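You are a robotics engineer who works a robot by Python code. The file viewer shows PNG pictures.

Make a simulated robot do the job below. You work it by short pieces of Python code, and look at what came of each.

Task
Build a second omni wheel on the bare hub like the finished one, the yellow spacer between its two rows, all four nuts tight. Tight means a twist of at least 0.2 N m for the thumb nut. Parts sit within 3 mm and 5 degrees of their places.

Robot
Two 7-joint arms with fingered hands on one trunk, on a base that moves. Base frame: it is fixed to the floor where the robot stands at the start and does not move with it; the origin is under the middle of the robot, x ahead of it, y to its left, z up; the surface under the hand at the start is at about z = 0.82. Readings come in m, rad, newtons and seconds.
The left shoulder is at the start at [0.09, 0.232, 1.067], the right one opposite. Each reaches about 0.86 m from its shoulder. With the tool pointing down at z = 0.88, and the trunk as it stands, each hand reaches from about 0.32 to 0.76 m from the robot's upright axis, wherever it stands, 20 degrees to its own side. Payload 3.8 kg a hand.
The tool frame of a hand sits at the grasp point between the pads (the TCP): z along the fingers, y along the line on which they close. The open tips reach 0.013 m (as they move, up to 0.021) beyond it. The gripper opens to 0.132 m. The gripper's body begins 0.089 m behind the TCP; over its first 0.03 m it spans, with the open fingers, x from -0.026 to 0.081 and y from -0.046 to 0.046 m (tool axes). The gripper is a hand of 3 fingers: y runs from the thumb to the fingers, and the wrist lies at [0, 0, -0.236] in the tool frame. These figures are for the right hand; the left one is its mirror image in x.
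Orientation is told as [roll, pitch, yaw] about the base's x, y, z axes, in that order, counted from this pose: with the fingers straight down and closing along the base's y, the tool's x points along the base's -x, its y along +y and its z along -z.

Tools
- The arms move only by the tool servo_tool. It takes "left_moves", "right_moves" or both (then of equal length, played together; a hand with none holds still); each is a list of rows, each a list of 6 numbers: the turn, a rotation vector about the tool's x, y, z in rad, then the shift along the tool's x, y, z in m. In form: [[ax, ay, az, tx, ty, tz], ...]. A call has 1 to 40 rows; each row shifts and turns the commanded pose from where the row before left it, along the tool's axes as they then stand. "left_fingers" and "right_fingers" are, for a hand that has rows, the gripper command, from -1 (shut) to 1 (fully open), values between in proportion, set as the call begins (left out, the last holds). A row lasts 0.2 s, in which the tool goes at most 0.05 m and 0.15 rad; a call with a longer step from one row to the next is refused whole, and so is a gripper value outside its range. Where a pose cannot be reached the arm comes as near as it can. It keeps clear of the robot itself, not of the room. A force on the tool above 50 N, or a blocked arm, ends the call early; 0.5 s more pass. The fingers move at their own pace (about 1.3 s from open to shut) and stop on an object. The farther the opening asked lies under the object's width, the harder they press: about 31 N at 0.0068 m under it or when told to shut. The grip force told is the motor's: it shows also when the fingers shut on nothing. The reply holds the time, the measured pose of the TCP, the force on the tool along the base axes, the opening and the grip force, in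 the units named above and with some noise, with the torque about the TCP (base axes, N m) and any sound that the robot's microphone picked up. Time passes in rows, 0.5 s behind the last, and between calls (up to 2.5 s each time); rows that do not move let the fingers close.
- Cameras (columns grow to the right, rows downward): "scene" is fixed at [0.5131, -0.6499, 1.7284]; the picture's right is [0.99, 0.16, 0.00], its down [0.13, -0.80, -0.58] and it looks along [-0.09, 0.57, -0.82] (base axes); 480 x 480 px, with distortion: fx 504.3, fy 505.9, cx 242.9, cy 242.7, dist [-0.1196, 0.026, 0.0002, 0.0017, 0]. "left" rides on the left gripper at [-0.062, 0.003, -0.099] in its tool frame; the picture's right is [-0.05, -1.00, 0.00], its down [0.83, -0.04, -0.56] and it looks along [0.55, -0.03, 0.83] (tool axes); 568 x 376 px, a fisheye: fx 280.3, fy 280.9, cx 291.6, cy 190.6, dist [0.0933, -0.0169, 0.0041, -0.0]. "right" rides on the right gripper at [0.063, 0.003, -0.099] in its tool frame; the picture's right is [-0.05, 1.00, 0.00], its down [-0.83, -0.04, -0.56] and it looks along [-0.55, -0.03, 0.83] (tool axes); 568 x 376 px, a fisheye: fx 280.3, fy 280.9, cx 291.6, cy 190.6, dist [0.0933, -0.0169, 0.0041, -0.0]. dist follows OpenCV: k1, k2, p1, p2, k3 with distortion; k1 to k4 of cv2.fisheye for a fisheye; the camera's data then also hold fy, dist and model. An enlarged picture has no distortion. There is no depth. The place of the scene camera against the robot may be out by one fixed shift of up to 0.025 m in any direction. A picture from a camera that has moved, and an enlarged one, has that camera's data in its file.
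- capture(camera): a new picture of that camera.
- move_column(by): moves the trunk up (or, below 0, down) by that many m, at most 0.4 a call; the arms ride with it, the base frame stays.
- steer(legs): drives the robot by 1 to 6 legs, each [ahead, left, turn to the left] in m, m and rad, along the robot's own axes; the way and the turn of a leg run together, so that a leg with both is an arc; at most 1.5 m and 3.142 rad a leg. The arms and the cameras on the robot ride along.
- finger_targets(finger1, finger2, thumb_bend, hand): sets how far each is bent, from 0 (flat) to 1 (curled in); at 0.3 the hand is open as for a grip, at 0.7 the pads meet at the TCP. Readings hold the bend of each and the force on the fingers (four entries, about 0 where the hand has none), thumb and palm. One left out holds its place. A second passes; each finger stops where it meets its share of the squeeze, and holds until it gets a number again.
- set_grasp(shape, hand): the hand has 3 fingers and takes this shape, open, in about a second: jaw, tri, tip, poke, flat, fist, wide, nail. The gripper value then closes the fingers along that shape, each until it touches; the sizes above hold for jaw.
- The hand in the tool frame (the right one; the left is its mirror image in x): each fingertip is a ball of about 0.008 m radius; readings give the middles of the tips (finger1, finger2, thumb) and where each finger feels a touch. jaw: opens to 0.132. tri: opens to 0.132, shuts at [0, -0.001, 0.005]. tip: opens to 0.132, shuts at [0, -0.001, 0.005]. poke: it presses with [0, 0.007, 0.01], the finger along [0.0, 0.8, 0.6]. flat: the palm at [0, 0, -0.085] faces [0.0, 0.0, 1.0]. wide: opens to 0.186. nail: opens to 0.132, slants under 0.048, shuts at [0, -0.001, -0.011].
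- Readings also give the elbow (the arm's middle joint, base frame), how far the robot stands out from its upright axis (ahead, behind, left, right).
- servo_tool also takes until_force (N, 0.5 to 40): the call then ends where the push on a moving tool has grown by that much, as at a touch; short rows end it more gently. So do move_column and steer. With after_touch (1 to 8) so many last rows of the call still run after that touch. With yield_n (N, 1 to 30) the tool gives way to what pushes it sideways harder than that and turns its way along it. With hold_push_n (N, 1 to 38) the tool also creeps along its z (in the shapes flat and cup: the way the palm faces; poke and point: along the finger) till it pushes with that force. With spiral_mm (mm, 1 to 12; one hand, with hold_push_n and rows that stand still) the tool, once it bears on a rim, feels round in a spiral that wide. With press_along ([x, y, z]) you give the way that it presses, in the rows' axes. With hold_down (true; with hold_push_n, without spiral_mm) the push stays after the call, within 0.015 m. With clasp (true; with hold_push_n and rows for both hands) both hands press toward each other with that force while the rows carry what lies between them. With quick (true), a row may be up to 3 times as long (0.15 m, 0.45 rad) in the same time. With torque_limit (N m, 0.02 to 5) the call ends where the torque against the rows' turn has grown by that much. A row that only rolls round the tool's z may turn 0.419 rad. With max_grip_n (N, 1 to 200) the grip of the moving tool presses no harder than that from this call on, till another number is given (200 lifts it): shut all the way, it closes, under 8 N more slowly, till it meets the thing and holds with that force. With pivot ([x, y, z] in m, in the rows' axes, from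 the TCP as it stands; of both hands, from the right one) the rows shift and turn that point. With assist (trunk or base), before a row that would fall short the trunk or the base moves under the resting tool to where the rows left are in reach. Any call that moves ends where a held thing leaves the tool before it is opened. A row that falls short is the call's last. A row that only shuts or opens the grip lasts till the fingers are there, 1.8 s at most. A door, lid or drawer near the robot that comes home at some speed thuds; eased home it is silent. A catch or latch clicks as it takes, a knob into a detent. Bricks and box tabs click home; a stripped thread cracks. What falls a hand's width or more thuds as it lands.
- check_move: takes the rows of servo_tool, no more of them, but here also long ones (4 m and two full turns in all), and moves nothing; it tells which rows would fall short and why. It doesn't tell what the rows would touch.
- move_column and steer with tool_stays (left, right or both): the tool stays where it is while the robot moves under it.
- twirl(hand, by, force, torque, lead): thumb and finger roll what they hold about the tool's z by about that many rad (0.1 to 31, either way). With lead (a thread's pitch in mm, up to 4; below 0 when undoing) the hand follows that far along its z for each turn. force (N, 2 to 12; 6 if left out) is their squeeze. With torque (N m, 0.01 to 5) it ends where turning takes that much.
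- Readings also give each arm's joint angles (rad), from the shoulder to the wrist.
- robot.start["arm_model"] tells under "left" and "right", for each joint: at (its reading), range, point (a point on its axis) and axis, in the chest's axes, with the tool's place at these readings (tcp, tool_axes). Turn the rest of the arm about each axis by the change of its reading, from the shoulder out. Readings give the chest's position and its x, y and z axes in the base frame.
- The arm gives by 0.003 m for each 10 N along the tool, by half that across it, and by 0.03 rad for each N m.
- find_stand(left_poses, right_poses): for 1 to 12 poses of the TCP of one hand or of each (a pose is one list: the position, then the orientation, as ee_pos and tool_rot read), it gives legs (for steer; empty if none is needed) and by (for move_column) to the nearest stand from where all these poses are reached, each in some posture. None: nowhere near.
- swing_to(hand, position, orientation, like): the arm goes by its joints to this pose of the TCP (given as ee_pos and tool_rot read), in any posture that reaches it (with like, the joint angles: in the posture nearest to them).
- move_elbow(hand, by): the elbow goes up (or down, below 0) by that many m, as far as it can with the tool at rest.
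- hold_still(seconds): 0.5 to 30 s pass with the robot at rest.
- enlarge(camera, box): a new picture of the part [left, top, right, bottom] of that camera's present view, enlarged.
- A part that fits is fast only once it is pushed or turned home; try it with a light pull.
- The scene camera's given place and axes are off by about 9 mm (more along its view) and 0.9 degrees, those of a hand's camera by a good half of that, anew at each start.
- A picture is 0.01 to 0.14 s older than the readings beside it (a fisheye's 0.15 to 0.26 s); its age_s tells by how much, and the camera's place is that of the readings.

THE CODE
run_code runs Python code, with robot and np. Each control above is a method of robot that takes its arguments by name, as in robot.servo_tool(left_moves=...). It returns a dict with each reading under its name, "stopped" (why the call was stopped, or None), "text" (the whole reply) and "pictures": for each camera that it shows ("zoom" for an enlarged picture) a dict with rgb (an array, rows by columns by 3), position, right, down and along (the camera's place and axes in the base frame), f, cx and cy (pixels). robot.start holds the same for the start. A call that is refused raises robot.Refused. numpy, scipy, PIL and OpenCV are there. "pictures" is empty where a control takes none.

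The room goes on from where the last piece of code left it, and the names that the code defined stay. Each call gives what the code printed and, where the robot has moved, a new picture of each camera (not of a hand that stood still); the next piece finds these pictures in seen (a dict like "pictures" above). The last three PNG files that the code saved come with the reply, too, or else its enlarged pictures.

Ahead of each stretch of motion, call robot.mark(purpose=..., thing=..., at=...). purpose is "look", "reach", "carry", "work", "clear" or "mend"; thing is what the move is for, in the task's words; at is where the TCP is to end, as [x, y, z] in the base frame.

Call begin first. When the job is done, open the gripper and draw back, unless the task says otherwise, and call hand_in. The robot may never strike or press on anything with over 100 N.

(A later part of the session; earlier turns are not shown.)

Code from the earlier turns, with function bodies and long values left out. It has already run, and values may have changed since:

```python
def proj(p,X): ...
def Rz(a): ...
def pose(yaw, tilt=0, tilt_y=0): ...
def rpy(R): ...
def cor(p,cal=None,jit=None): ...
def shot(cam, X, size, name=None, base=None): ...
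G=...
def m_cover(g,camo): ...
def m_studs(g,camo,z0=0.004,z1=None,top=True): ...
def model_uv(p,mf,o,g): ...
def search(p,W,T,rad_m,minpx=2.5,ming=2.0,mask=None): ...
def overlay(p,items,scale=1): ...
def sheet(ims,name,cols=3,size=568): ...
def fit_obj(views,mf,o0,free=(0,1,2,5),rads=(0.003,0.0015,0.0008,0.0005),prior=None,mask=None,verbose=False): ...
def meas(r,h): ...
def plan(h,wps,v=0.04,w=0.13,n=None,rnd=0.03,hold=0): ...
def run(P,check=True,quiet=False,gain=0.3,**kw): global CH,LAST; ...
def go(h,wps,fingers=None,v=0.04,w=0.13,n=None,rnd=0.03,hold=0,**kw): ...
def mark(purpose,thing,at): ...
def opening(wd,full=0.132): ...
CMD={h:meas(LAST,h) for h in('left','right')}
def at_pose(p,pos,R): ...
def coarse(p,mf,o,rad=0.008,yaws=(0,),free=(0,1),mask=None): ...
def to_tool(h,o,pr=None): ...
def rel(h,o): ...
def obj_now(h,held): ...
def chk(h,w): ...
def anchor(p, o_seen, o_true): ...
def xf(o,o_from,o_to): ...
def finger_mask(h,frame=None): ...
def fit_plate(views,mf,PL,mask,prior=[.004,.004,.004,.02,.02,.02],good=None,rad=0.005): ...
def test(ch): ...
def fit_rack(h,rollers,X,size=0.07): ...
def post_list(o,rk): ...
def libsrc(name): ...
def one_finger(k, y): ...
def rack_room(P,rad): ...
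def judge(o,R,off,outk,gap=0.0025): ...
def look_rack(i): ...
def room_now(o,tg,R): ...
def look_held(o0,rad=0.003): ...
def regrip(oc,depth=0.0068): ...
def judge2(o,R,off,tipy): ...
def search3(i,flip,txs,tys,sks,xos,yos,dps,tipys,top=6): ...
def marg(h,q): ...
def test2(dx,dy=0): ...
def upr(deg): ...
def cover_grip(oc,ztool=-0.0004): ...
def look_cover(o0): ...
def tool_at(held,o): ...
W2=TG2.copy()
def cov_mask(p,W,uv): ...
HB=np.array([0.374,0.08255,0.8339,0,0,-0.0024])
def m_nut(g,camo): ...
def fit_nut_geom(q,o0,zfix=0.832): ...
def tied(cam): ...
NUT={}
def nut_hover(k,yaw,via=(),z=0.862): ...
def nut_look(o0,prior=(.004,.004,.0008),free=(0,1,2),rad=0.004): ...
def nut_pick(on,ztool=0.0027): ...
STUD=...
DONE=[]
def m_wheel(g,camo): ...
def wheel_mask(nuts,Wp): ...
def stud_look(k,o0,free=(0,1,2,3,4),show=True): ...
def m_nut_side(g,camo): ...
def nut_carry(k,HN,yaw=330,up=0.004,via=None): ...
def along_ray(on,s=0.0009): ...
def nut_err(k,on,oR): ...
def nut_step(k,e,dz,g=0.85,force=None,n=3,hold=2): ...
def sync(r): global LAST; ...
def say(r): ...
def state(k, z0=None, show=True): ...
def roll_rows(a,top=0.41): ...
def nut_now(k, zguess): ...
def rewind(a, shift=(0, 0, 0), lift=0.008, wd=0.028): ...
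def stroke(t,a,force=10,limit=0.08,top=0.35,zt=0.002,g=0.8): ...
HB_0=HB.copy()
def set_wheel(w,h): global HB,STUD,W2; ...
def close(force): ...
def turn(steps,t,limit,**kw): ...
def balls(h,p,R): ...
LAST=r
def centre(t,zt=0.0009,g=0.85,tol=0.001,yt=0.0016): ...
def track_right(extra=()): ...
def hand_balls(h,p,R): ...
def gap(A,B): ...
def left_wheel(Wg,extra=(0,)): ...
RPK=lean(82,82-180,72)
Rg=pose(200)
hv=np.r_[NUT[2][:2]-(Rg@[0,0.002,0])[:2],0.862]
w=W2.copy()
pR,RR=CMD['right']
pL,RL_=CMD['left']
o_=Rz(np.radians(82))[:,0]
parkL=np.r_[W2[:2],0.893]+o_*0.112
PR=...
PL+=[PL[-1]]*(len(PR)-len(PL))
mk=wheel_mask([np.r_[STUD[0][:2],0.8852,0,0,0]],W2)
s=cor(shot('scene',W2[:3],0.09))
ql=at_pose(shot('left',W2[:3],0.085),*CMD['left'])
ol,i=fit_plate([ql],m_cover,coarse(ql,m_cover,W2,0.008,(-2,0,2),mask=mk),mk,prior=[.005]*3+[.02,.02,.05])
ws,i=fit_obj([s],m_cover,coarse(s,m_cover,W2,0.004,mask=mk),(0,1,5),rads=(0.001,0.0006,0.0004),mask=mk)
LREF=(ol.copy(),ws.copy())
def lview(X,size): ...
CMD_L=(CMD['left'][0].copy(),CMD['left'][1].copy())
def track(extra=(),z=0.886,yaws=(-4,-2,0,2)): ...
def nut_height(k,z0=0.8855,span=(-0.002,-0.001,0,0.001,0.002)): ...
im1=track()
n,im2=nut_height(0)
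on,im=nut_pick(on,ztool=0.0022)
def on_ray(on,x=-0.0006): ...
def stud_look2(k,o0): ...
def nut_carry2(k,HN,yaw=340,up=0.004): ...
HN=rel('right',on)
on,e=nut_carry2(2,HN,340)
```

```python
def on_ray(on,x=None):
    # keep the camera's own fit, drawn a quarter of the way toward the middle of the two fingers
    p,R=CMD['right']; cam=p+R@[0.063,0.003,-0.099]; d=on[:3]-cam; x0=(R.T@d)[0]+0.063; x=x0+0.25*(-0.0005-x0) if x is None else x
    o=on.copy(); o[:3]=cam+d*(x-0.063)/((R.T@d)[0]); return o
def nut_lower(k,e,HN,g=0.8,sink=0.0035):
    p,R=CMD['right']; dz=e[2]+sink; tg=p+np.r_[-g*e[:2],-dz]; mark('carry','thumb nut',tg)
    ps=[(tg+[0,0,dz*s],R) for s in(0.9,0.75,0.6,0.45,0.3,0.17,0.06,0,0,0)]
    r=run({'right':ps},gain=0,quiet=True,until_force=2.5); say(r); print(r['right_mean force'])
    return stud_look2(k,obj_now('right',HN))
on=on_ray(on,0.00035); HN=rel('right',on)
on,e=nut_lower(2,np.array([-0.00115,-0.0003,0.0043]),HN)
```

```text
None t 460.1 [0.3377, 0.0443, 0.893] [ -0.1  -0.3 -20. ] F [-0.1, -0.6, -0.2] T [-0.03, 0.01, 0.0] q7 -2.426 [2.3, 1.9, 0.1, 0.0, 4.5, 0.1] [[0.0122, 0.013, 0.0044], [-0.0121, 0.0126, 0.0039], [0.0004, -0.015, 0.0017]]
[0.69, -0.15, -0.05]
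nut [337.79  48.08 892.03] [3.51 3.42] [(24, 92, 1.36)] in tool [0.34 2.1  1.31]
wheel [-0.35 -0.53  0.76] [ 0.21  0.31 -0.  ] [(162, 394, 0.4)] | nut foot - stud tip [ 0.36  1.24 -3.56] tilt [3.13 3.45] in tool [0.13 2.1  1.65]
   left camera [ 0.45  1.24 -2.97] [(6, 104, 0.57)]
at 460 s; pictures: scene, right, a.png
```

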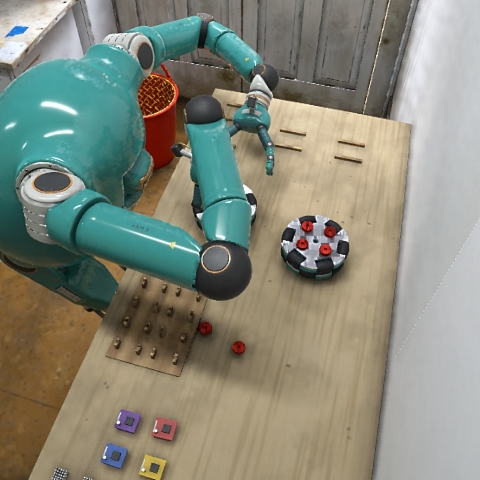

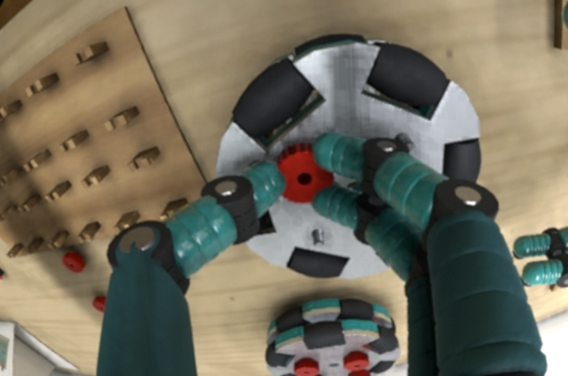

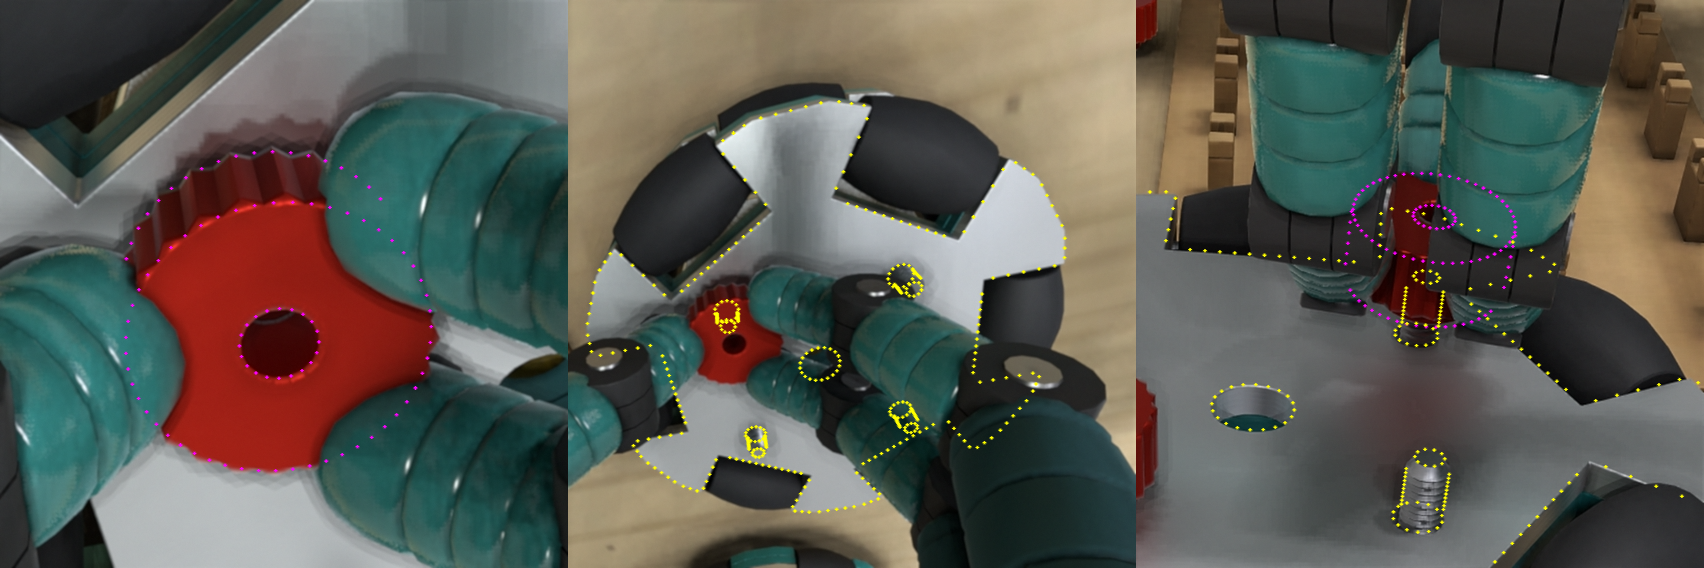

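```python
mark('work','thumb nut',CMD['right'][0])
r=robot.servo_tool(right_moves=[[0]*6]*3,right_fingers=opening(0.028)); sync(r); say(r)
on,e=stud_look2(2,on)
```

```text
None t 461.6 [0.3376, 0.0444, 0.8931] [ -0.1  -0.3 -20. ] F [0.1, -0.7, -0.6] T [-0.01, 0.03, 0.01] q7 -2.426 [0.0, 0.0, 0.0, 0.0, 0.0, 0.1] [[0.0115, 0.0213, 0.0051], [-0.0123, 0.0212, 0.0047], [-0.0004, -0.0232, 0.0045]]
nut [337.89  45.27 889.88] [0.3  0.79] [(30, 92, 1.63)] in tool [0.04 0.92 3.22]
wheel [-0.08 -2.22  0.5 ] [-0.03  0.44 -0.07] [(153, 394, 0.41)] | nut foot - stud tip [ 0.2   0.08 -5.28] tilt [-0.07  0.55] in tool [-0.09  0.91  3.44]
   left camera [-2.32  0.08 -6.38] [(7, 104, 0.3)]
at 462 s; pictures: scene, right, a.png
```

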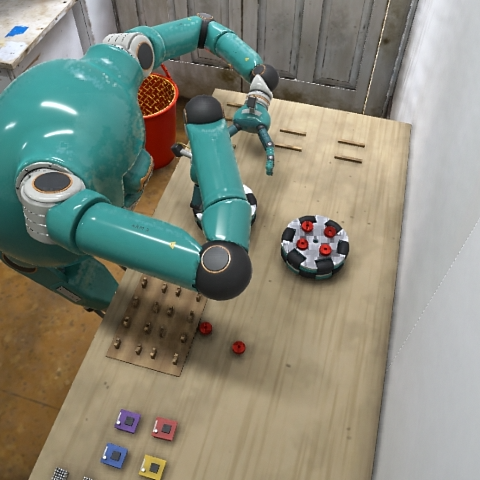

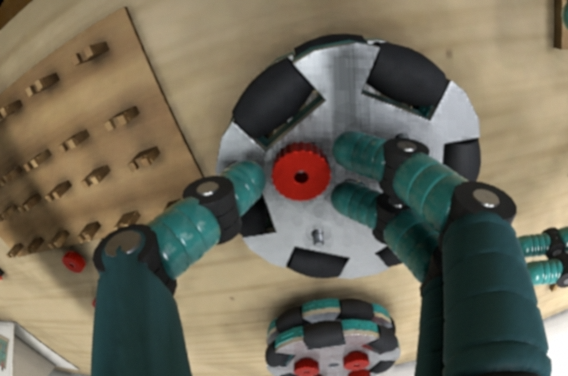

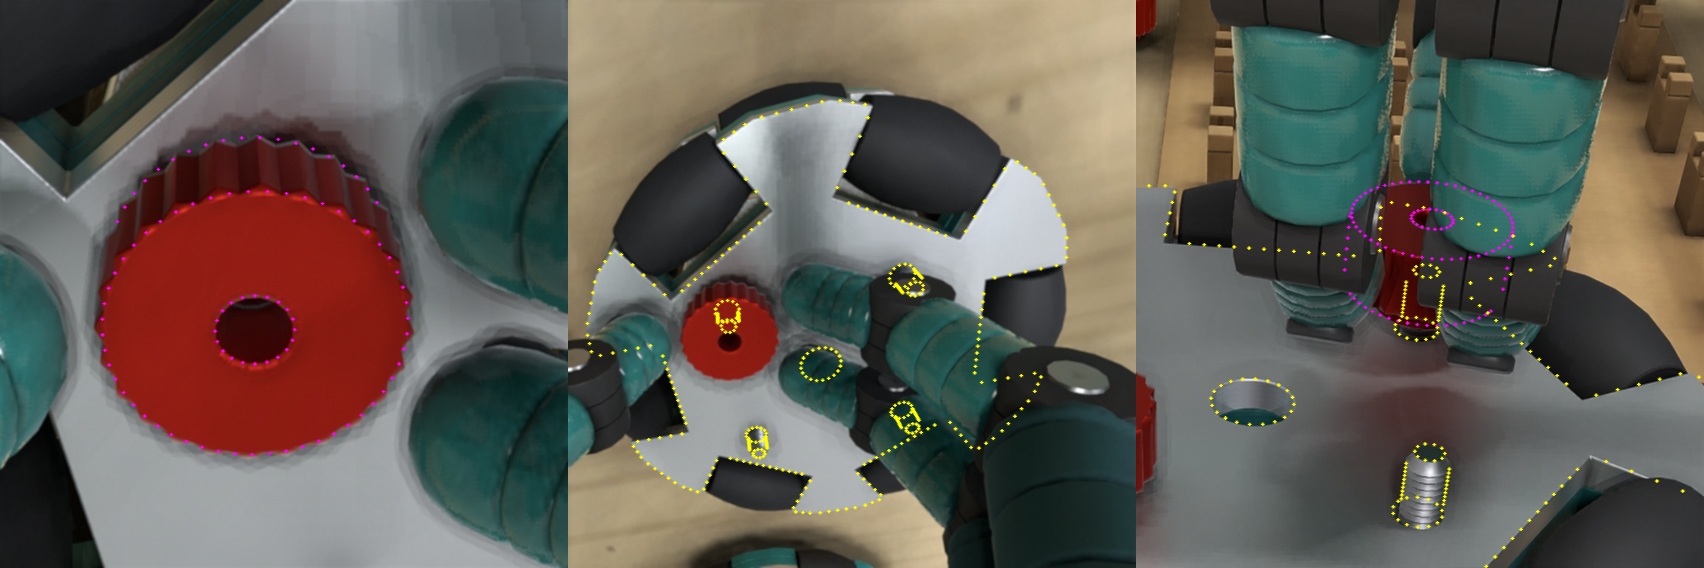

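```python
def grip_height(hgt): return max(0.0012,0.0161-hgt)
def look_nut(k,z):
    t,hgt,ims=nut_now(k,z); return t,hgt,ims
def close_on(t,hgt,force=8,zt=None,yt=0.0015,g=0.8):
    d=np.array(t)-[-0.0004,yt,grip_height(hgt) if zt is None else zt]; d[:2]*=g
    if np.linalg.norm(d)<0.0006: d*=0
    mark('work','thumb nut',CMD['right'][0]+CMD['right'][1]@d)
    if np.linalg.norm(d[:2])>0.002:
        r=robot.servo_tool(right_moves=[[0,0,0]+[float(x) for x in d]]); sync(r); d*=0
    r=robot.servo_tool(right_moves=[[0,0,0]+[float(x) for x in d],[0]*6,[0]*6],right_fingers=opening(0.006 if force>15 else 0.0125),max_grip_n=force); sync(r); say(r); return r
def turn(steps,piv,limit,**kw):
    mark('work','thumb nut',CMD['right'][0]); y0=LAST['right_tool_rot'][2]; q0=LAST['right_joint angles'][6]
    r=robot.servo_tool(right_moves=[[0,0,float(a),0,0,0] for a in steps],pivot=[float(piv[0]),float(piv[1]),0],torque_limit=limit,**kw); sync(r); say(r)
    dy=y0-r['right_tool_rot'][2]; dq=r['right_joint angles'][6]-q0; dy+=2*np.pi*np.round((dq-dy)/(2*np.pi)); print('turned',round(dy,2),'of',round(sum(steps),2),[l for l in r['text'].split('\n') if 'sound' in l]); return r,dy
def rewind(a,piv,dz=0.0,lift=0.008,wd=0.027):
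    mark('work','thumb nut',CMD['right'][0])
    rows=[[0]*6,[0,0,0,0,0,-lift]]+roll_rows(-a)+[[0,0,0,0,0,0.7*(lift+dz)],[0,0,0,0,0,0.3*(lift+dz)],[0]*6]
    r=robot.servo_tool(right_moves=rows,pivot=[float(piv[0]),float(piv[1]),0],right_fingers=opening(wd)); sync(r); say(r); return r
def steps_for(a,top=0.36): return [row[2] for row in roll_rows(a,top)]
t,hgt,ims=nut_now(2,0.889)
close_on(t,hgt); t,hgt,ims=nut_now(2,0.889); PIV=[np.clip(t[0]+0.0005,-0.001,0.001),t[1]]
r,dy=turn([0,0]+steps_for(2.72-LAST['right_joint angles'][6],0.32)+[0],PIV,0.13,hold_push_n=1.5); TOT={2:dy}
im=track([2],0.888); n,im2=nut_height(2,0.888); t,hgt,ims=nut_now(2,0.888); sheet([im,im2,ims[0]],'a.png',3)
```

```text
nut in tool [-0.07  0.85  3.25] top over cover 17.27 off stud [0.16 0.2 ] 83 cover yaw -0.08 [(135, 274, 0.36)]
None t 462.7 [0.3379, 0.045, 0.8903] [ -0.2  -0.2 -19.9] F [0.3, -1.2, 0.2] T [0.0, -0.04, 0.0] q7 -2.426 [1.7, 1.5, 0.0, 0.0, 4.5, 0.0] [[0.0122, 0.0159, 0.005], [-0.0119, 0.0159, 0.0046], [0.0008, -0.0181, 0.0026]]
nut in tool [-0.09  0.77  1.08] top over cover 17.21 off stud [0.26 0.17] 71 cover yaw 0.04 [(136, 274, 0.4)]
None t 466.9 [0.3394, 0.0457, 0.8901] [-0.6 -0.1 45. ] F [3.1, 0.1, 1.6] T [0.03, 0.01, 0.0] q7 2.677 [3.4, 3.7, 0.0, 0.0, 7.2, 0.1] [[0.0124, 0.0159, 0.0041], [-0.0127, 0.0157, 0.0039], [-0.0002, -0.0182, 0.004]]
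turned 5.15 of 5.15 []
wheel moved in all, mm [ -8.3 -15.8] deg -10.02 cover on hub [ 0.33 -0.24] -0.08 [(187, 274, 0.31)] [(50, 120, 0.42)]
nut 2 top over cover 16.15 off stud [-0.14 -0.  ] 53
nut in tool [-0.34  0.93  0.4 ] top over cover 15.74 off stud [-1.    2.58] 71 cover yaw -3.7 [(107, 274, 0.3)]
at 467 s; pictures: scene, right, a.png
```

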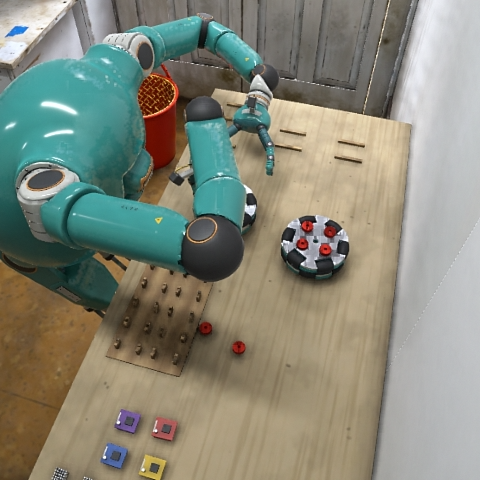

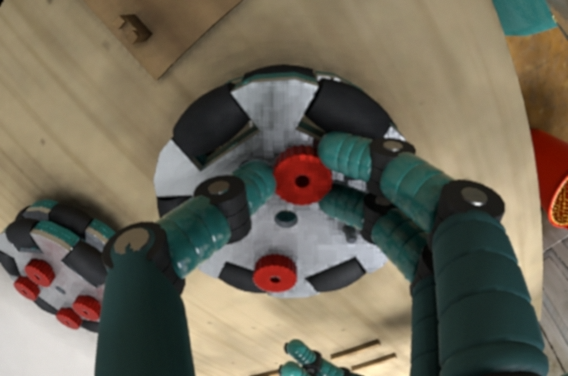

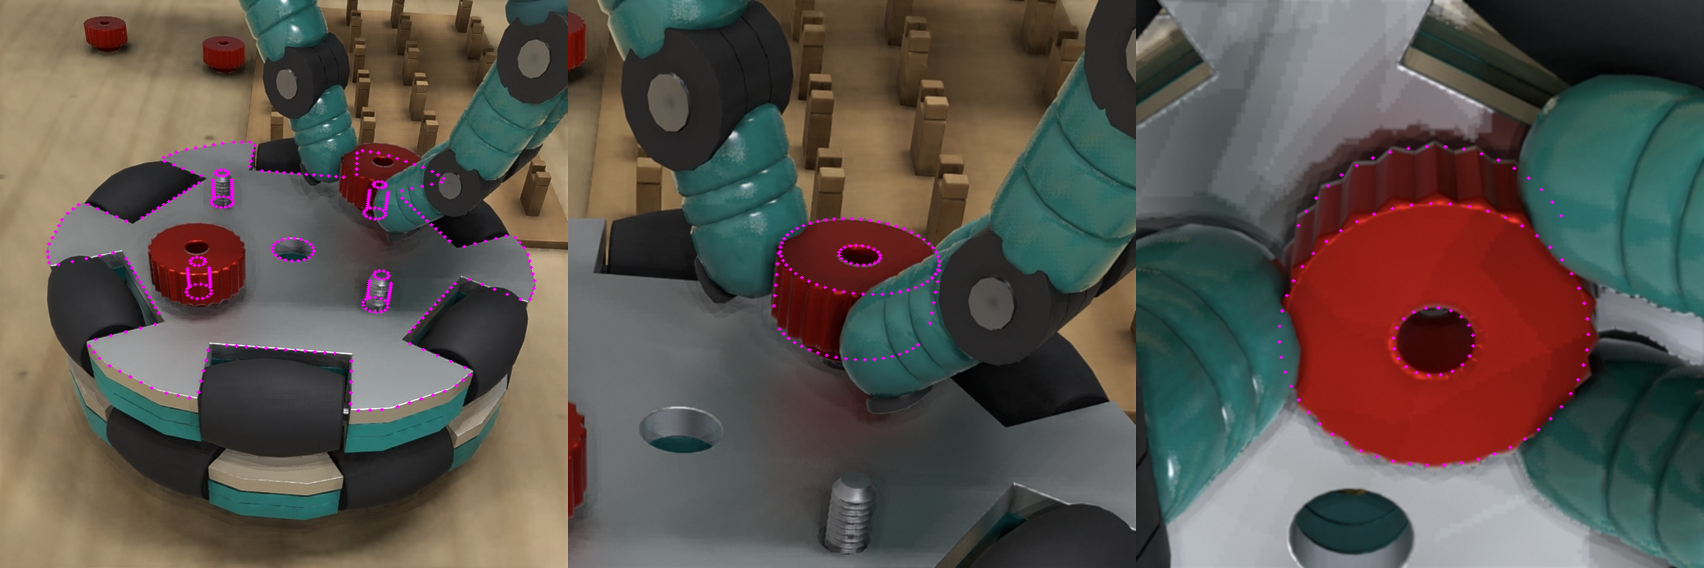

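```python
def where(k,h):
    nuts=[np.r_[STUD[j][:2],W2[2]+(h if j==k else 0.0131),0,0,0] for j in set(DONE+[k])]; mk=wheel_mask(nuts,W2)
    q=at_pose(shot('right',W2[:3],0.075),*CMD['right']); oc,i=fit_plate([q],m_cover,coarse(q,m_cover,W2,0.004,(-2,0,2),mask=mk),mk,prior=[.003]*3+[.005,.005,.04])
    c0=xf(np.r_[STUD[k][:2],W2[2]+h,0,0,0],W2,oc); c0[3:]=0; qn=at_pose(shot('right',c0[:3]-[0,0,0.003],0.022),*CMD['right']); fm=finger_mask('right')
    n,i3=fit_obj([qn],m_nut,coarse(qn,m_nut,c0,0.0015,mask=fm),(0,1),rads=(0.001,0.0006),prior=[.001,.001],mask=fm)
    t=to_tool('right',n)[:3]; print('  nut in tool',np.round(t*1000,2),'off stud',np.round((n-c0)[:2]*1000,2),i,i3)
    if i[0][0]<70 or np.linalg.norm((n-c0)[:2])>0.0018: sheet([overlay(qn,[(m_nut,n)]),overlay(q,[(m_cover,oc)])],'a.png',2); raise RuntimeError('nut fit doubtful')
    return t
def rewind(a,piv,dz=0.0,lift=0.008,wd=0.027):
    mark('work','thumb nut',CMD['right'][0])
    rows=[[0]*6,[0,0,0,0,0,-lift]]+roll_rows(-a)+[[0,0,0,0,0,0.7*(lift+dz)],[0,0,0,0,0,0.3*(lift+dz)],[0]*6,[0]*6]
    r=robot.servo_tool(right_moves=rows,pivot=[float(piv[0]),float(piv[1]),0],right_fingers=opening(wd)); sync(r); say(r); return r
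def one_stroke(k,h,zt_now,amount=None,limit=0.13,steps=None):
    # h: the nut's top over the cover; zt_now: where that top lies along the tool now
    global PIV
    a=(LAST['right_joint angles'][6]+2.72) if amount is None else amount
    r=rewind(a,PIV,dz=zt_now-grip_height(h)-0.0005)
    if r['stopped'] or abs(r['right_contact_force'][2])>5: raise RuntimeError('contact after the rewind')
    t=where(k,h); close_on(t,h); t=where(k,h); PIV=[np.clip(t[0]+0.0005,-0.001,0.001),t[1]]
    r,dy=turn(steps or steps_for(2.72-LAST['right_joint angles'][6])+[0],PIV,limit); TOT[k]+=dy
    h2=h-dy/(2*np.pi)*0.001; n,im=nut_height(k,W2[2]+h2,(-0.0005,0,0.0005)); print('  reckoned',round(h2*1000,2))
    return r,h2,t[2]+(h-h2)*0.6,im
h=0.01615; zt=0.0003; ims=[]
for j in range(3):
    r,h,zt,im=one_stroke(2,h,zt); ims.append(im)
    if r['stopped']: break
ims.append(track([2],W2[2]+h)); sheet(ims,'a.png',2)
```

```text
None t 471.7 [0.3392, 0.0459, 0.8902] [ 0.2 -0.2 -5.7] F [-0.7, -1.0, 0.5] T [0.01, -0.01, -0.01] q7 -2.672 [0.1, 0.1, 0.1, 0.0, 0.0, 0.1] [[0.0132, 0.0212, 0.0052], [-0.0122, 0.0219, 0.0048], [0.0, -0.0217, 0.0045]]
  nut in tool [-0.85  0.62  1.61] off stud [0.18 0.02] [(125, 274, 0.4)] [(25, 92, 1.44)]
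None t 473.2 [0.3378, 0.0439, 0.8896] [ 0.2 -0.1 -5.7] F [-0.7, -0.9, 0.1] T [0.01, 0.01, 0.01] q7 -2.674 [2.7, 2.7, 0.0, 0.0, 5.3, 0.1] [[0.0119, 0.0168, 0.0047], [-0.0125, 0.0173, 0.0045], [0.0007, -0.0166, 0.0023]]
  nut in tool [-0.56  1.63  0.37] off stud [0.1  0.01] [(118, 274, 0.36)] [(20, 92, 1.55)]
None t 476.9 [0.3392, 0.0455, 0.8898] [-0.3  0.  45.4] F [-0.4, 0.8, -0.1] T [0.06, 0.04, 0.05] q7 2.641 [4.2, 3.3, 0.0, 0.0, 5.7, 0.1] [[0.0119, 0.0168, 0.0047], [-0.0125, 0.0173, 0.0045], [-0.0002, -0.0185, 0.0047]]
turned 5.39 of 5.39 []
nut 2 top over cover 14.7 off stud [0.02 0.01] 52
  reckoned 15.29
None t 481.7 [0.3385, 0.0453, 0.89] [ 0.1 -0.4 -7.4] F [0.0, 0.2, -0.5] T [-0.01, -0.02, -0.01] q7 -2.644 [0.0, 0.0, 0.1, 0.1, 0.1, 0.0] [[0.0125, 0.0213, 0.005], [-0.0112, 0.021, 0.0045], [-0.0002, -0.022, 0.0035]]
  nut in tool [0.39 1.67 2.03] off stud [0.13 0.13] [(128, 274, 0.4)] [(31, 92, 1.51)]
None t 482.8 [0.3365, 0.0444, 0.8882] [ 0.1 -0.4 -7.4] F [-0.2, 0.0, 0.3] T [-0.02, -0.02, -0.02] q7 -2.641 [2.5, 2.9, 0.0, 0.0, 5.4, 0.0] [[0.0131, 0.0157, 0.0053], [-0.011, 0.0159, 0.0051], [0.0, -0.0168, 0.0046]]
  nut in tool [-0.46  1.87  1.11] off stud [0.14 0.08] [(120, 274, 0.34)] [(26, 92, 1.47)]
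None t 486.8 [0.3391, 0.0462, 0.8887] [-0.3  0.1 45.6] F [0.5, -0.5, 0.5] T [-0.01, 0.02, 0.03] q7 2.632 [3.6, 3.3, 0.0, 0.1, 6.6, 0.0] [[0.0131, 0.0157, 0.0053], [-0.011, 0.0159, 0.0051], [-0.0002, -0.0169, 0.0029]]
turned 5.36 of 5.36 []
nut 2 top over cover 14.14 off stud [-0.23 -0.  ] 53
  reckoned 14.44
None t 491.6 [0.3357, 0.045, 0.8903] [ 0.  -0.2 -7.9] F [-0.4, -0.4, -0.8] T [0.01, 0.01, 0.03] q7 -2.634 [0.0, 0.0, 0.1, 0.1, 0.0, 0.0] [[0.0123, 0.0204, 0.0047], [-0.0121, 0.0211, 0.0051], [0.0, -0.0215, 0.0043]]
  nut in tool [-1.59  1.17  3.61] off stud [0.12 0.09] [(120, 274, 0.37)] [(33, 92, 1.3)]
None t 492.7 [0.3394, 0.0445, 0.8885] [ 0.  -0.2 -8. ] F [-0.6, -0.3, -0.3] T [-0.02, -0.01, -0.01] q7 -2.639 [2.9, 2.5, 0.0, 0.1, 5.3, 0.0] [[0.0123, 0.0167, 0.0052], [-0.012, 0.016, 0.0044], [-0.0003, -0.017, 0.0026]]
  nut in tool [-0.12  2.07  1.6 ] off stud [0.18 0.08] [(122, 274, 0.33)] [(28, 92, 1.42)]
None t 496.3 [0.3379, 0.0443, 0.8889] [-0.3  0.  44.9] F [-0.6, -1.0, -0.6] T [-0.01, -0.01, -0.01] q7 2.635 [3.5, 2.2, 0.0, 0.0, 5.4, 0.0] [[0.0123, 0.0167, 0.0052], [-0.012, 0.016, 0.0044], [0.0, -0.0168, 0.0041]]
turned 5.36 of 5.36 []
nut 2 top over cover 13.57 off stud [ 0.11 -0.  ] 51
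  reckoned 13.59
wheel moved in all, mm [ -8.  -16.1] deg -10.01 cover on hub [ 0.34 -0.14] -0.12 [(184, 274, 0.27)] [(43, 120, 0.27)]
at 496 s; pictures: scene, a.png
```

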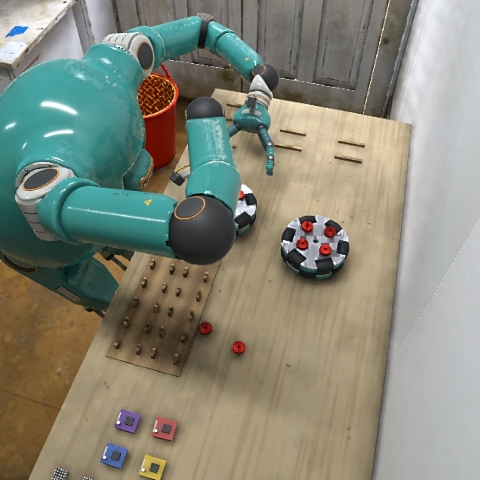

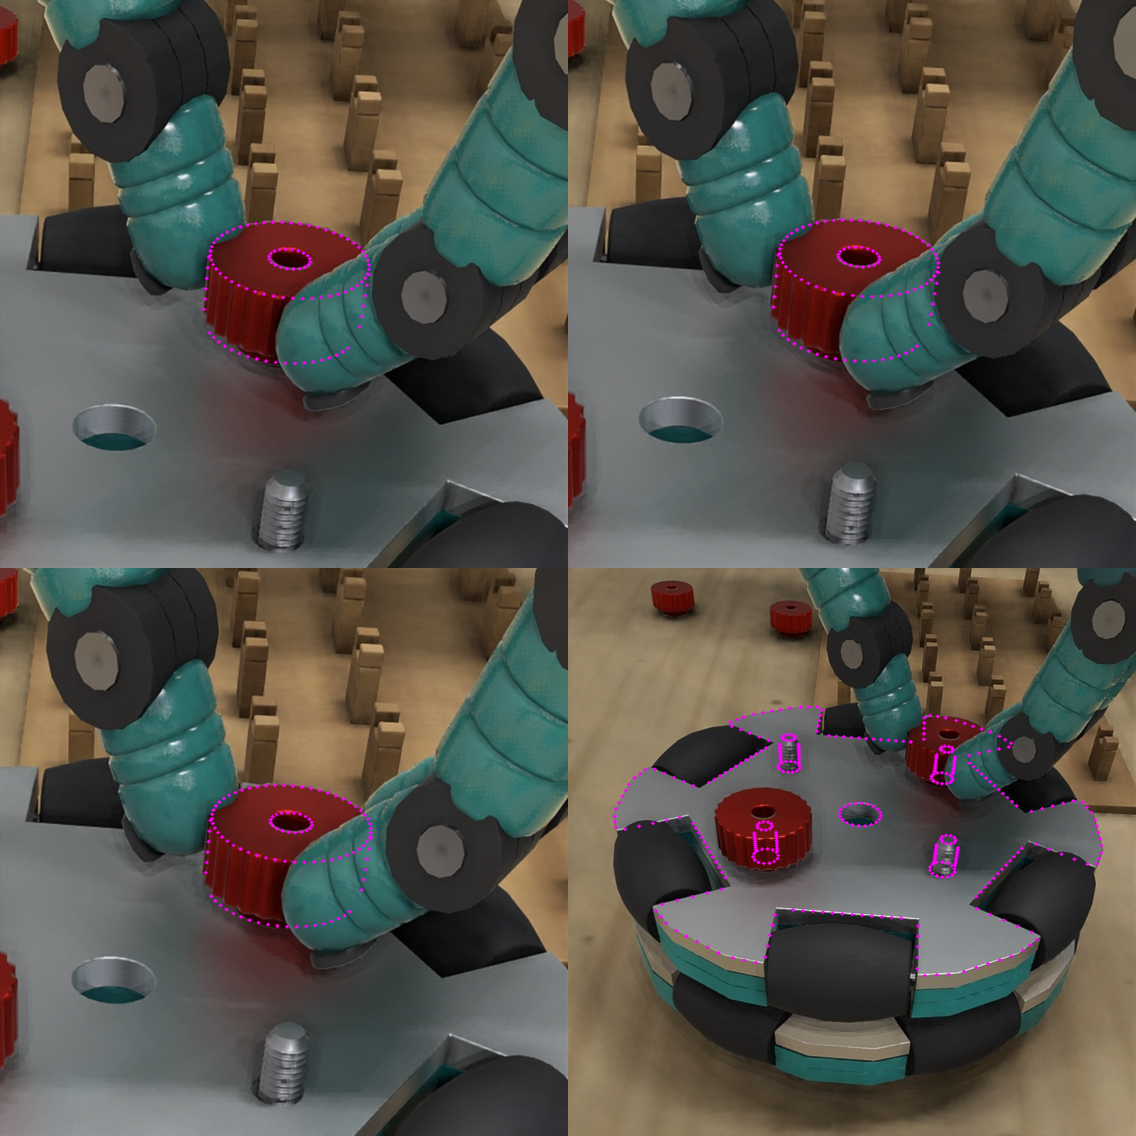

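```python
r,h,zt,im=one_stroke(2,h,zt,limit=0.10,steps=[0.22,0.36,0.36,0.36,0.3,0.2]+[0.14]*17+[0])
print(h,zt,TOT)
sheet([im,track([2])],'a.png',2)
```

```text
None t 501.0 [0.339, 0.0437, 0.89] [-0.1 -0.1 -8. ] F [0.3, 0.5, -0.3] T [-0.01, -0.01, 0.01] q7 -2.639 [0.0, 0.0, 0.0, 0.1, 0.0, 0.1] [[0.0121, 0.0218, 0.0051], [-0.0119, 0.0213, 0.0046], [-0.0003, -0.022, 0.004]]
  nut in tool [0.64 2.1  3.23] off stud [0.14 0.13] [(127, 274, 0.35)] [(32, 92, 1.57)]
None t 502.1 [0.3374, 0.0445, 0.8883] [-0.1 -0.1 -8. ] F [-0.7, -1.7, 0.1] T [0.0, -0.01, -0.02] q7 -2.632 [2.4, 2.6, 0.0, 0.0, 6.8, 0.0] [[0.0118, 0.0173, 0.005], [-0.012, 0.0158, 0.0049], [0.0001, -0.0172, 0.0039]]
  nut in tool [-0.31  1.95  2.05] off stud [0.15 0.19] [(129, 274, 0.39)] [(29, 92, 1.45)]
None t 507.1 [0.3393, 0.0486, 0.8881] [  0.1   0.1 112.1] F [0.5, -0.4, 0.5] T [0.01, -0.02, 0.04] q7 1.496 [3.7, 3.2, 0.0, 0.1, 6.9, 0.0] [[0.0118, 0.0173, 0.005], [-0.012, 0.0158, 0.0049], [0.0001, -0.0172, 0.0039]]
turned 4.19 of 4.18 []
nut 2 top over cover 12.49 off stud [-0.33  0.01] 55
  reckoned 12.92
0.012919514149849315 0.0024530101198967868 {2: np.float64(25.447926535897928)}
wheel moved in all, mm [ -8.3 -15.7] deg -10.05 cover on hub [ 0.37 -0.02] -0.35 [(190, 274, 0.23)] [(49, 120, 0.19)]
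at 507 s; pictures: scene, right, a.png
```

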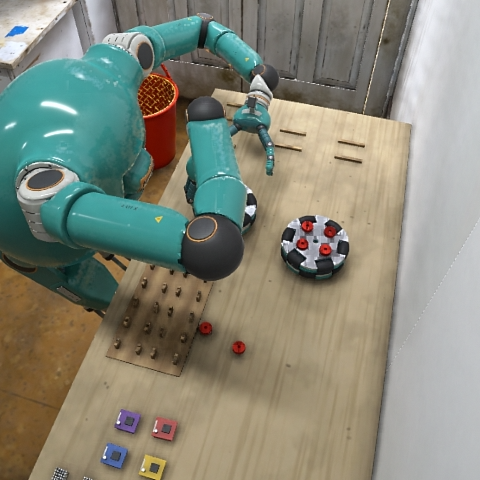

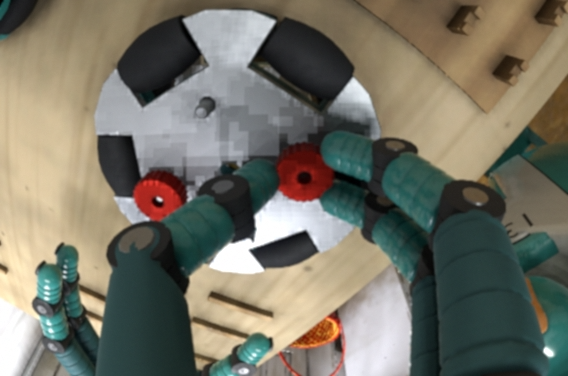

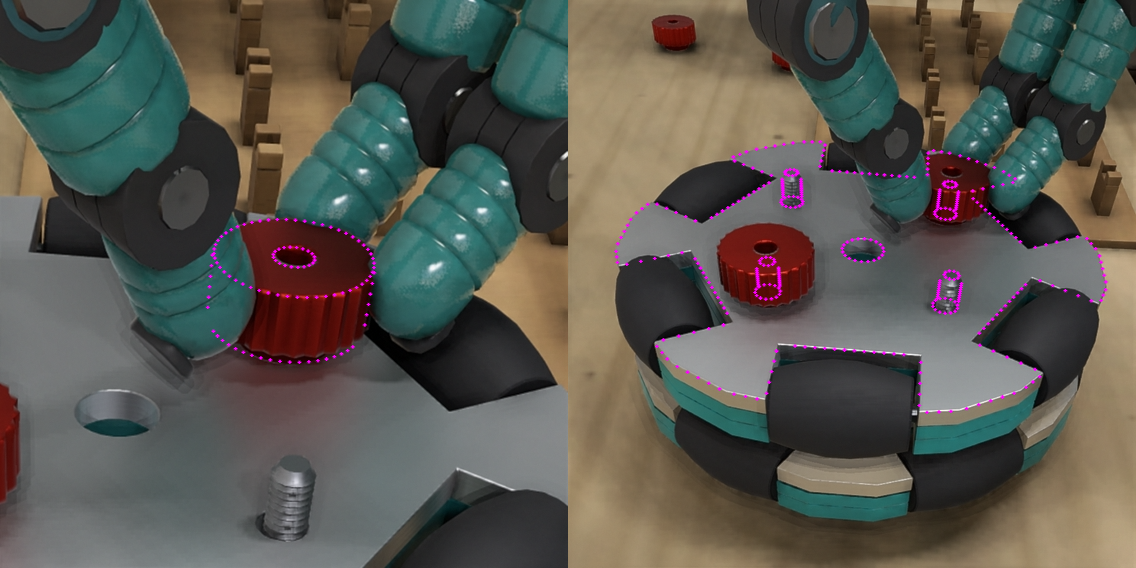

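```python
r,dy=turn([0.12]*10+[0],PIV,0.10); TOT[2]+=dy
h=h-dy/(2*np.pi)*0.001
n,im=nut_height(2,W2[2]+0.0128,(-0.0005,0,0.0005))
n0,im0=nut_height(0,W2[2]+0.0131,(-0.0005,0,0.0005))
print(h,TOT)
sheet([im,im0,track([2])],'a.png',2)
```

```text
None t 509.7 [0.3398, 0.0464, 0.8892] [-0.2  0.1 43.9] F [0.2, 0.0, 0.0] T [-0.01, 0.01, 0.14] q7 2.669 [5.8, 3.5, 0.1, 0.0, 6.9, 0.0] [[0.0121, 0.0156, 0.005], [-0.012, 0.0158, 0.0049], [0.0001, -0.0172, 0.0039]]
turned 1.19 of 1.2 []
nut 2 top over cover 12.5 off stud [-0.57 -0.  ] 43
nut 0 top over cover 13.01 off stud [-0.03 -0.01] 86
0.01273011976756996 {2: np.float64(26.63792653589793)}
wheel moved in all, mm [ -8.6 -15.6] deg -10.96 cover on hub [0.29 0.14] -0.17 [(173, 274, 0.31)] [(40, 120, 0.26)]
at 510 s; pictures: scene, right, a.png
```

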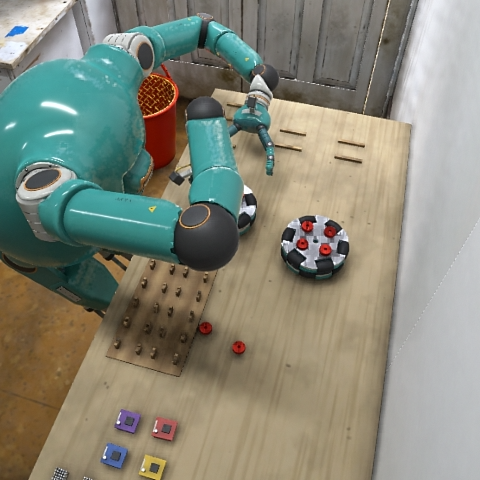

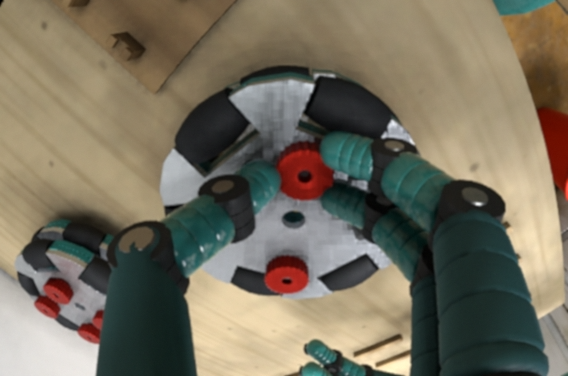

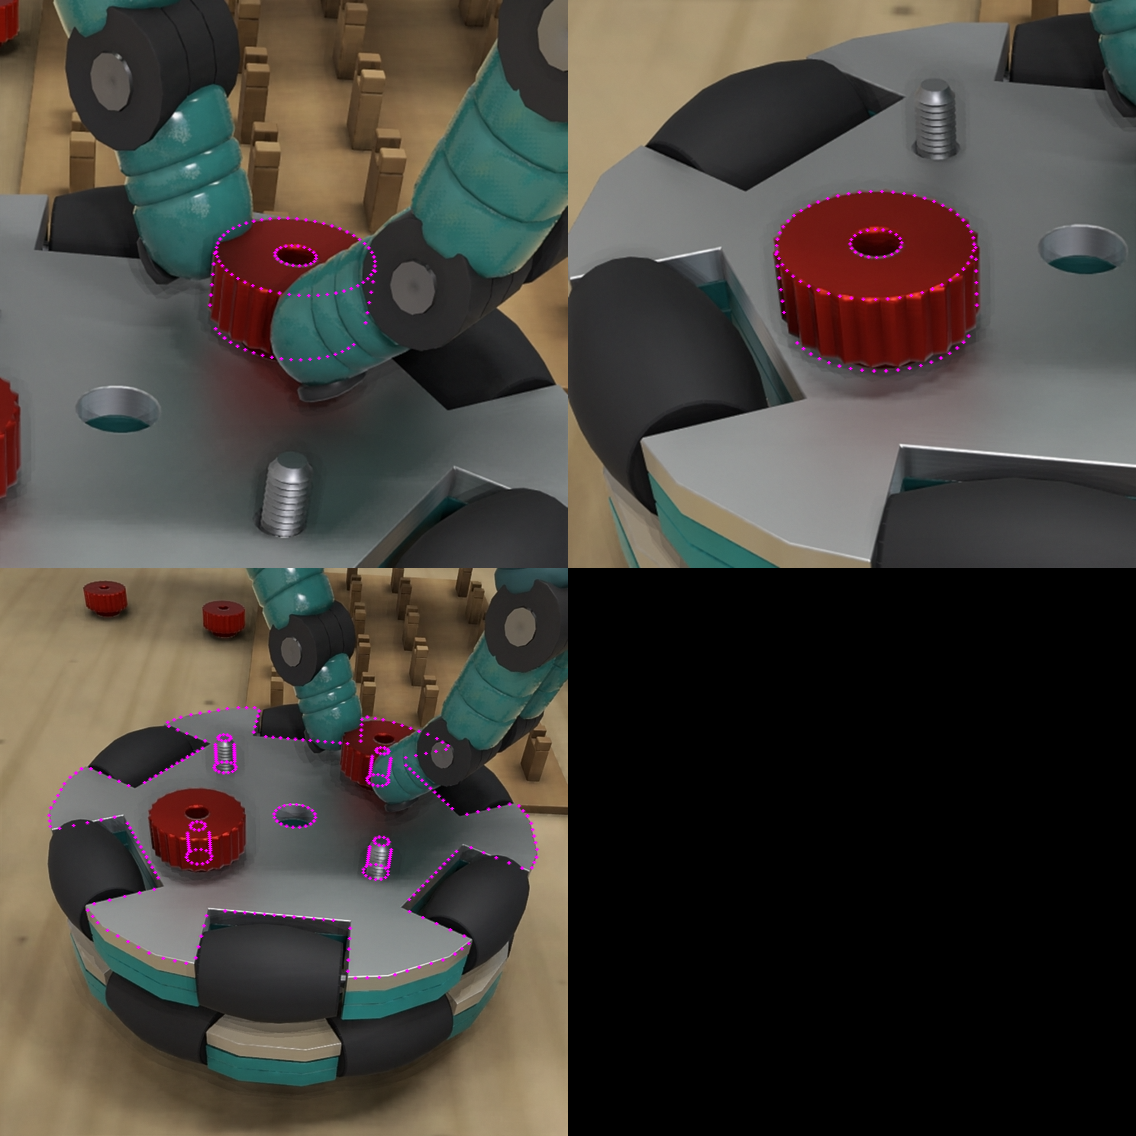

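```python
DONE.append(2)
import inspect,os,glob
print(sorted(os.listdir('.'))[:80])
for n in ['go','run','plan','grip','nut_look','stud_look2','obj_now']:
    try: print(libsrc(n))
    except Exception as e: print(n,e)
p,R=CMD['right']
for k in (3,0):
  for yaw in (180,200,220):
    Rg=pose(yaw); hv=np.r_[NUT[k][:2],0.862]
    print(k,yaw,chk('right',[(p+[0,0,0.03],R),(np.r_[(p[:2]+hv[:2])/2,0.92],pose((44+yaw)/2)),(hv,Rg),(hv-[0,0,0.027],Rg)]))
```

```text
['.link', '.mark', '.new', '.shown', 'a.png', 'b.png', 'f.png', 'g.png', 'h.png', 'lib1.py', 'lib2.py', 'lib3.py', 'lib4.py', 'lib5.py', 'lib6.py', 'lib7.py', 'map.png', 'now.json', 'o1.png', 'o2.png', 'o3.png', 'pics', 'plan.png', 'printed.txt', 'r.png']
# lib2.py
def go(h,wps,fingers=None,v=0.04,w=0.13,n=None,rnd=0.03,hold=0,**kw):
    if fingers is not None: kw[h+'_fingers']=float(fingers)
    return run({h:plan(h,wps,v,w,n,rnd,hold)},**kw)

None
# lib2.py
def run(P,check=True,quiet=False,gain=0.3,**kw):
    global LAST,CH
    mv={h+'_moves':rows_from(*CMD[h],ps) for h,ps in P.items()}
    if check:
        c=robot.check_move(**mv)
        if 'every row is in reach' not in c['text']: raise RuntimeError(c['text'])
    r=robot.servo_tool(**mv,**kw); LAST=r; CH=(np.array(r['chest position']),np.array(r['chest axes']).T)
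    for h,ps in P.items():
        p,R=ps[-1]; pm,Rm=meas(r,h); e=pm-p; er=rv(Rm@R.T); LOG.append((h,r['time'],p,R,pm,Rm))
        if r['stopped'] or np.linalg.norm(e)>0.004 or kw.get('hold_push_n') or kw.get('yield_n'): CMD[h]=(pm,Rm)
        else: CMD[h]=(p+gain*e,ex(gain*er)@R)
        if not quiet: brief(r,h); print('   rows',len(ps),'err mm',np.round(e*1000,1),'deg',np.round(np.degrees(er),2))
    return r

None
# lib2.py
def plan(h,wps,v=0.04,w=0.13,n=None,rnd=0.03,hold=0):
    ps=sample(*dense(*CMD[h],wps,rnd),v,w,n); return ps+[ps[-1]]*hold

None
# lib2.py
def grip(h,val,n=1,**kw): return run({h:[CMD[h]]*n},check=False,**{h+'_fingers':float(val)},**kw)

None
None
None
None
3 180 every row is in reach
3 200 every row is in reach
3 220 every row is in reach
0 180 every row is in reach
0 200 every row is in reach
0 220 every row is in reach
at 510 s; pictures: scene
```

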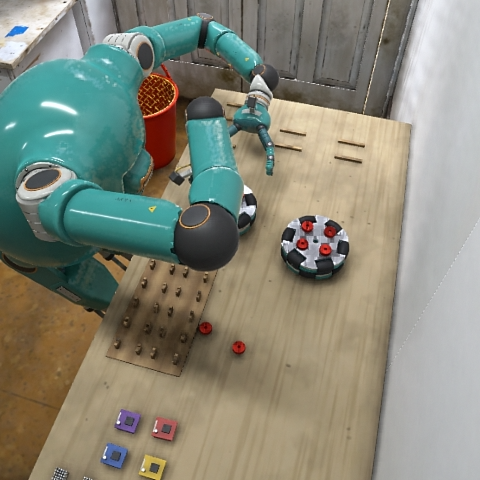

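```python
def leave_to_nut(k,yaw=200,z=0.862):
    p,R=CMD['right']; y0=np.degrees(rpy(R)[2])%360; Rg=pose(yaw); hv=np.r_[NUT[k][:2]-(Rg@[0,0.002,0])[:2],z]; mark('reach','thumb nut',np.r_[hv[:2],0.836])
    ps=[(p,R)]+plan('right',[(p+[0,0,0.032],R),(np.r_[(p[:2]+hv[:2])/2,0.92],pose((y0+yaw)/2)),(hv+[0,0,0.018],Rg),(hv,Rg)],v=0.035,w=0.15,rnd=0.015,hold=2)
    r=run({'right':ps},right_fingers=opening(0.031))
    return nut_look(NUT[k])
on,im=leave_to_nut(3)
print(on)
sheet([im,track()],'a.png',2)
```

```text
right t=515.7 stop=None pos=[ 0.4399 -0.2495  0.8613] rot=[   0.2   -0.1 -160.4] F=[0.3, -0.4, -0.2] T=[-0.03, -0.01, -0.01] w=0.0298 grip=0.1
   q=[1.744, 1.752, -1.183, 2.121, -1.377, 1.47, -1.115] tips=[[0.0122, 0.0228, 0.0046], [-0.0126, 0.0226, 0.0047], [-0.0001, -0.024, 0.0041]] ff=[0.0, 0.0, 0.0, 0.0, 0.1, 0.1]
   right joints allow a turn about the tool's z of: [4.014, -1.745]
   rows 25 err mm [-3.5 -2.  -0.7] deg [-0.2   0.05 -0.37]
nut [ 441.67 -249.56  833.48] [0. 0.] [(36, 92, 1.21)] in tool [ 1.71  0.57 27.82]
[ 0.4417 -0.2496  0.8335  0.      0.      0.    ]
wheel moved in all, mm [ -8.6 -15.5] deg -10.93 cover on hub [ 0.29 -0.11] -0.22 [(199, 274, 0.28)] [(56, 120, 0.26)]
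at 516 s; pictures: scene, right, a.png
```

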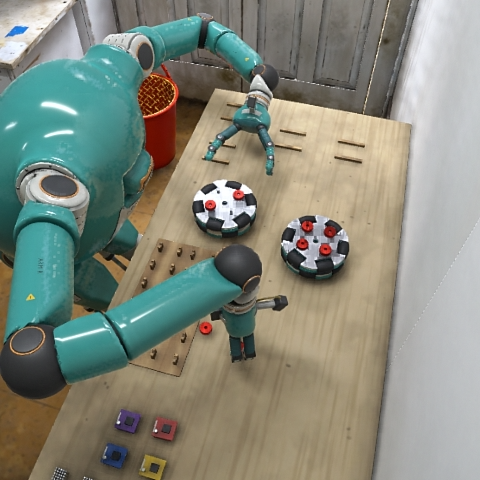

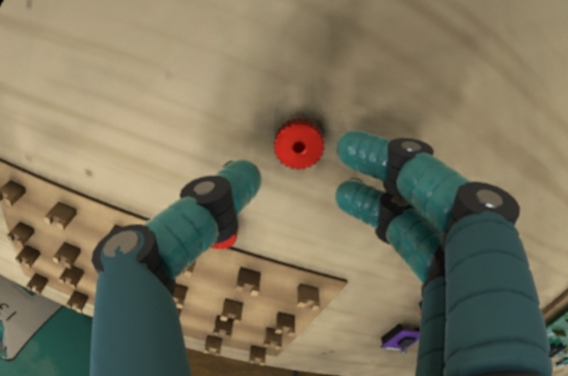

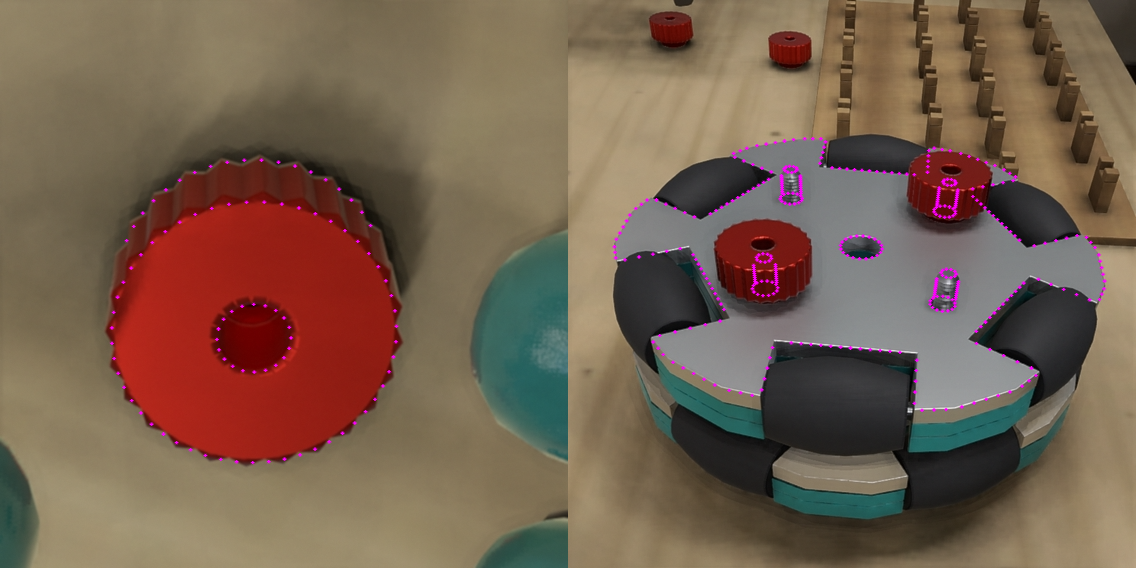

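```python
on2,im=nut_pick(on,ztool=0.0022)
HN=rel('right',on_ray(on2)); print(np.round(HN[0]*1000,2),np.round(np.degrees(on2[3:]),1))
sheet([im],'a.png',1)
p,R=CMD['right']
for k in (1,3):
    Rg=pose(340); tg=STUD[k]+[0,0,0.017]
    print(k,chk('right',[(p+[0,0,0.035],R),(np.r_[p[:2]*0.55+tg[:2]*0.45,0.917],pose(277)),(tg+[0,0,0.02],Rg),(tg,Rg),(tg,pose(240)),(tg,pose(140)),(tg,pose(50))]))
```

```text
None [0.4435, -0.2478, 0.8355] [1.0, -0.7, 0.2]
width 0.0169 [3.4, 4.0, 0.1, 0.0, 7.4, 0.1] [-0.4, 0.1, 0.2] [[0.0121, 0.0177, 0.0048], [-0.0122, 0.0154, 0.006], [0.0002, -0.016, 0.0033]]
nut [ 443.22 -250.46  833.63] [0.87 1.03] [(28, 92, 1.26)] in tool [0.12 2.72 2.01]
[-0.04  2.72  2.26] [0.9 1.  0. ]
1 every row is in reach
3 every row is in reach
at 519 s; pictures: scene, right, a.png
```

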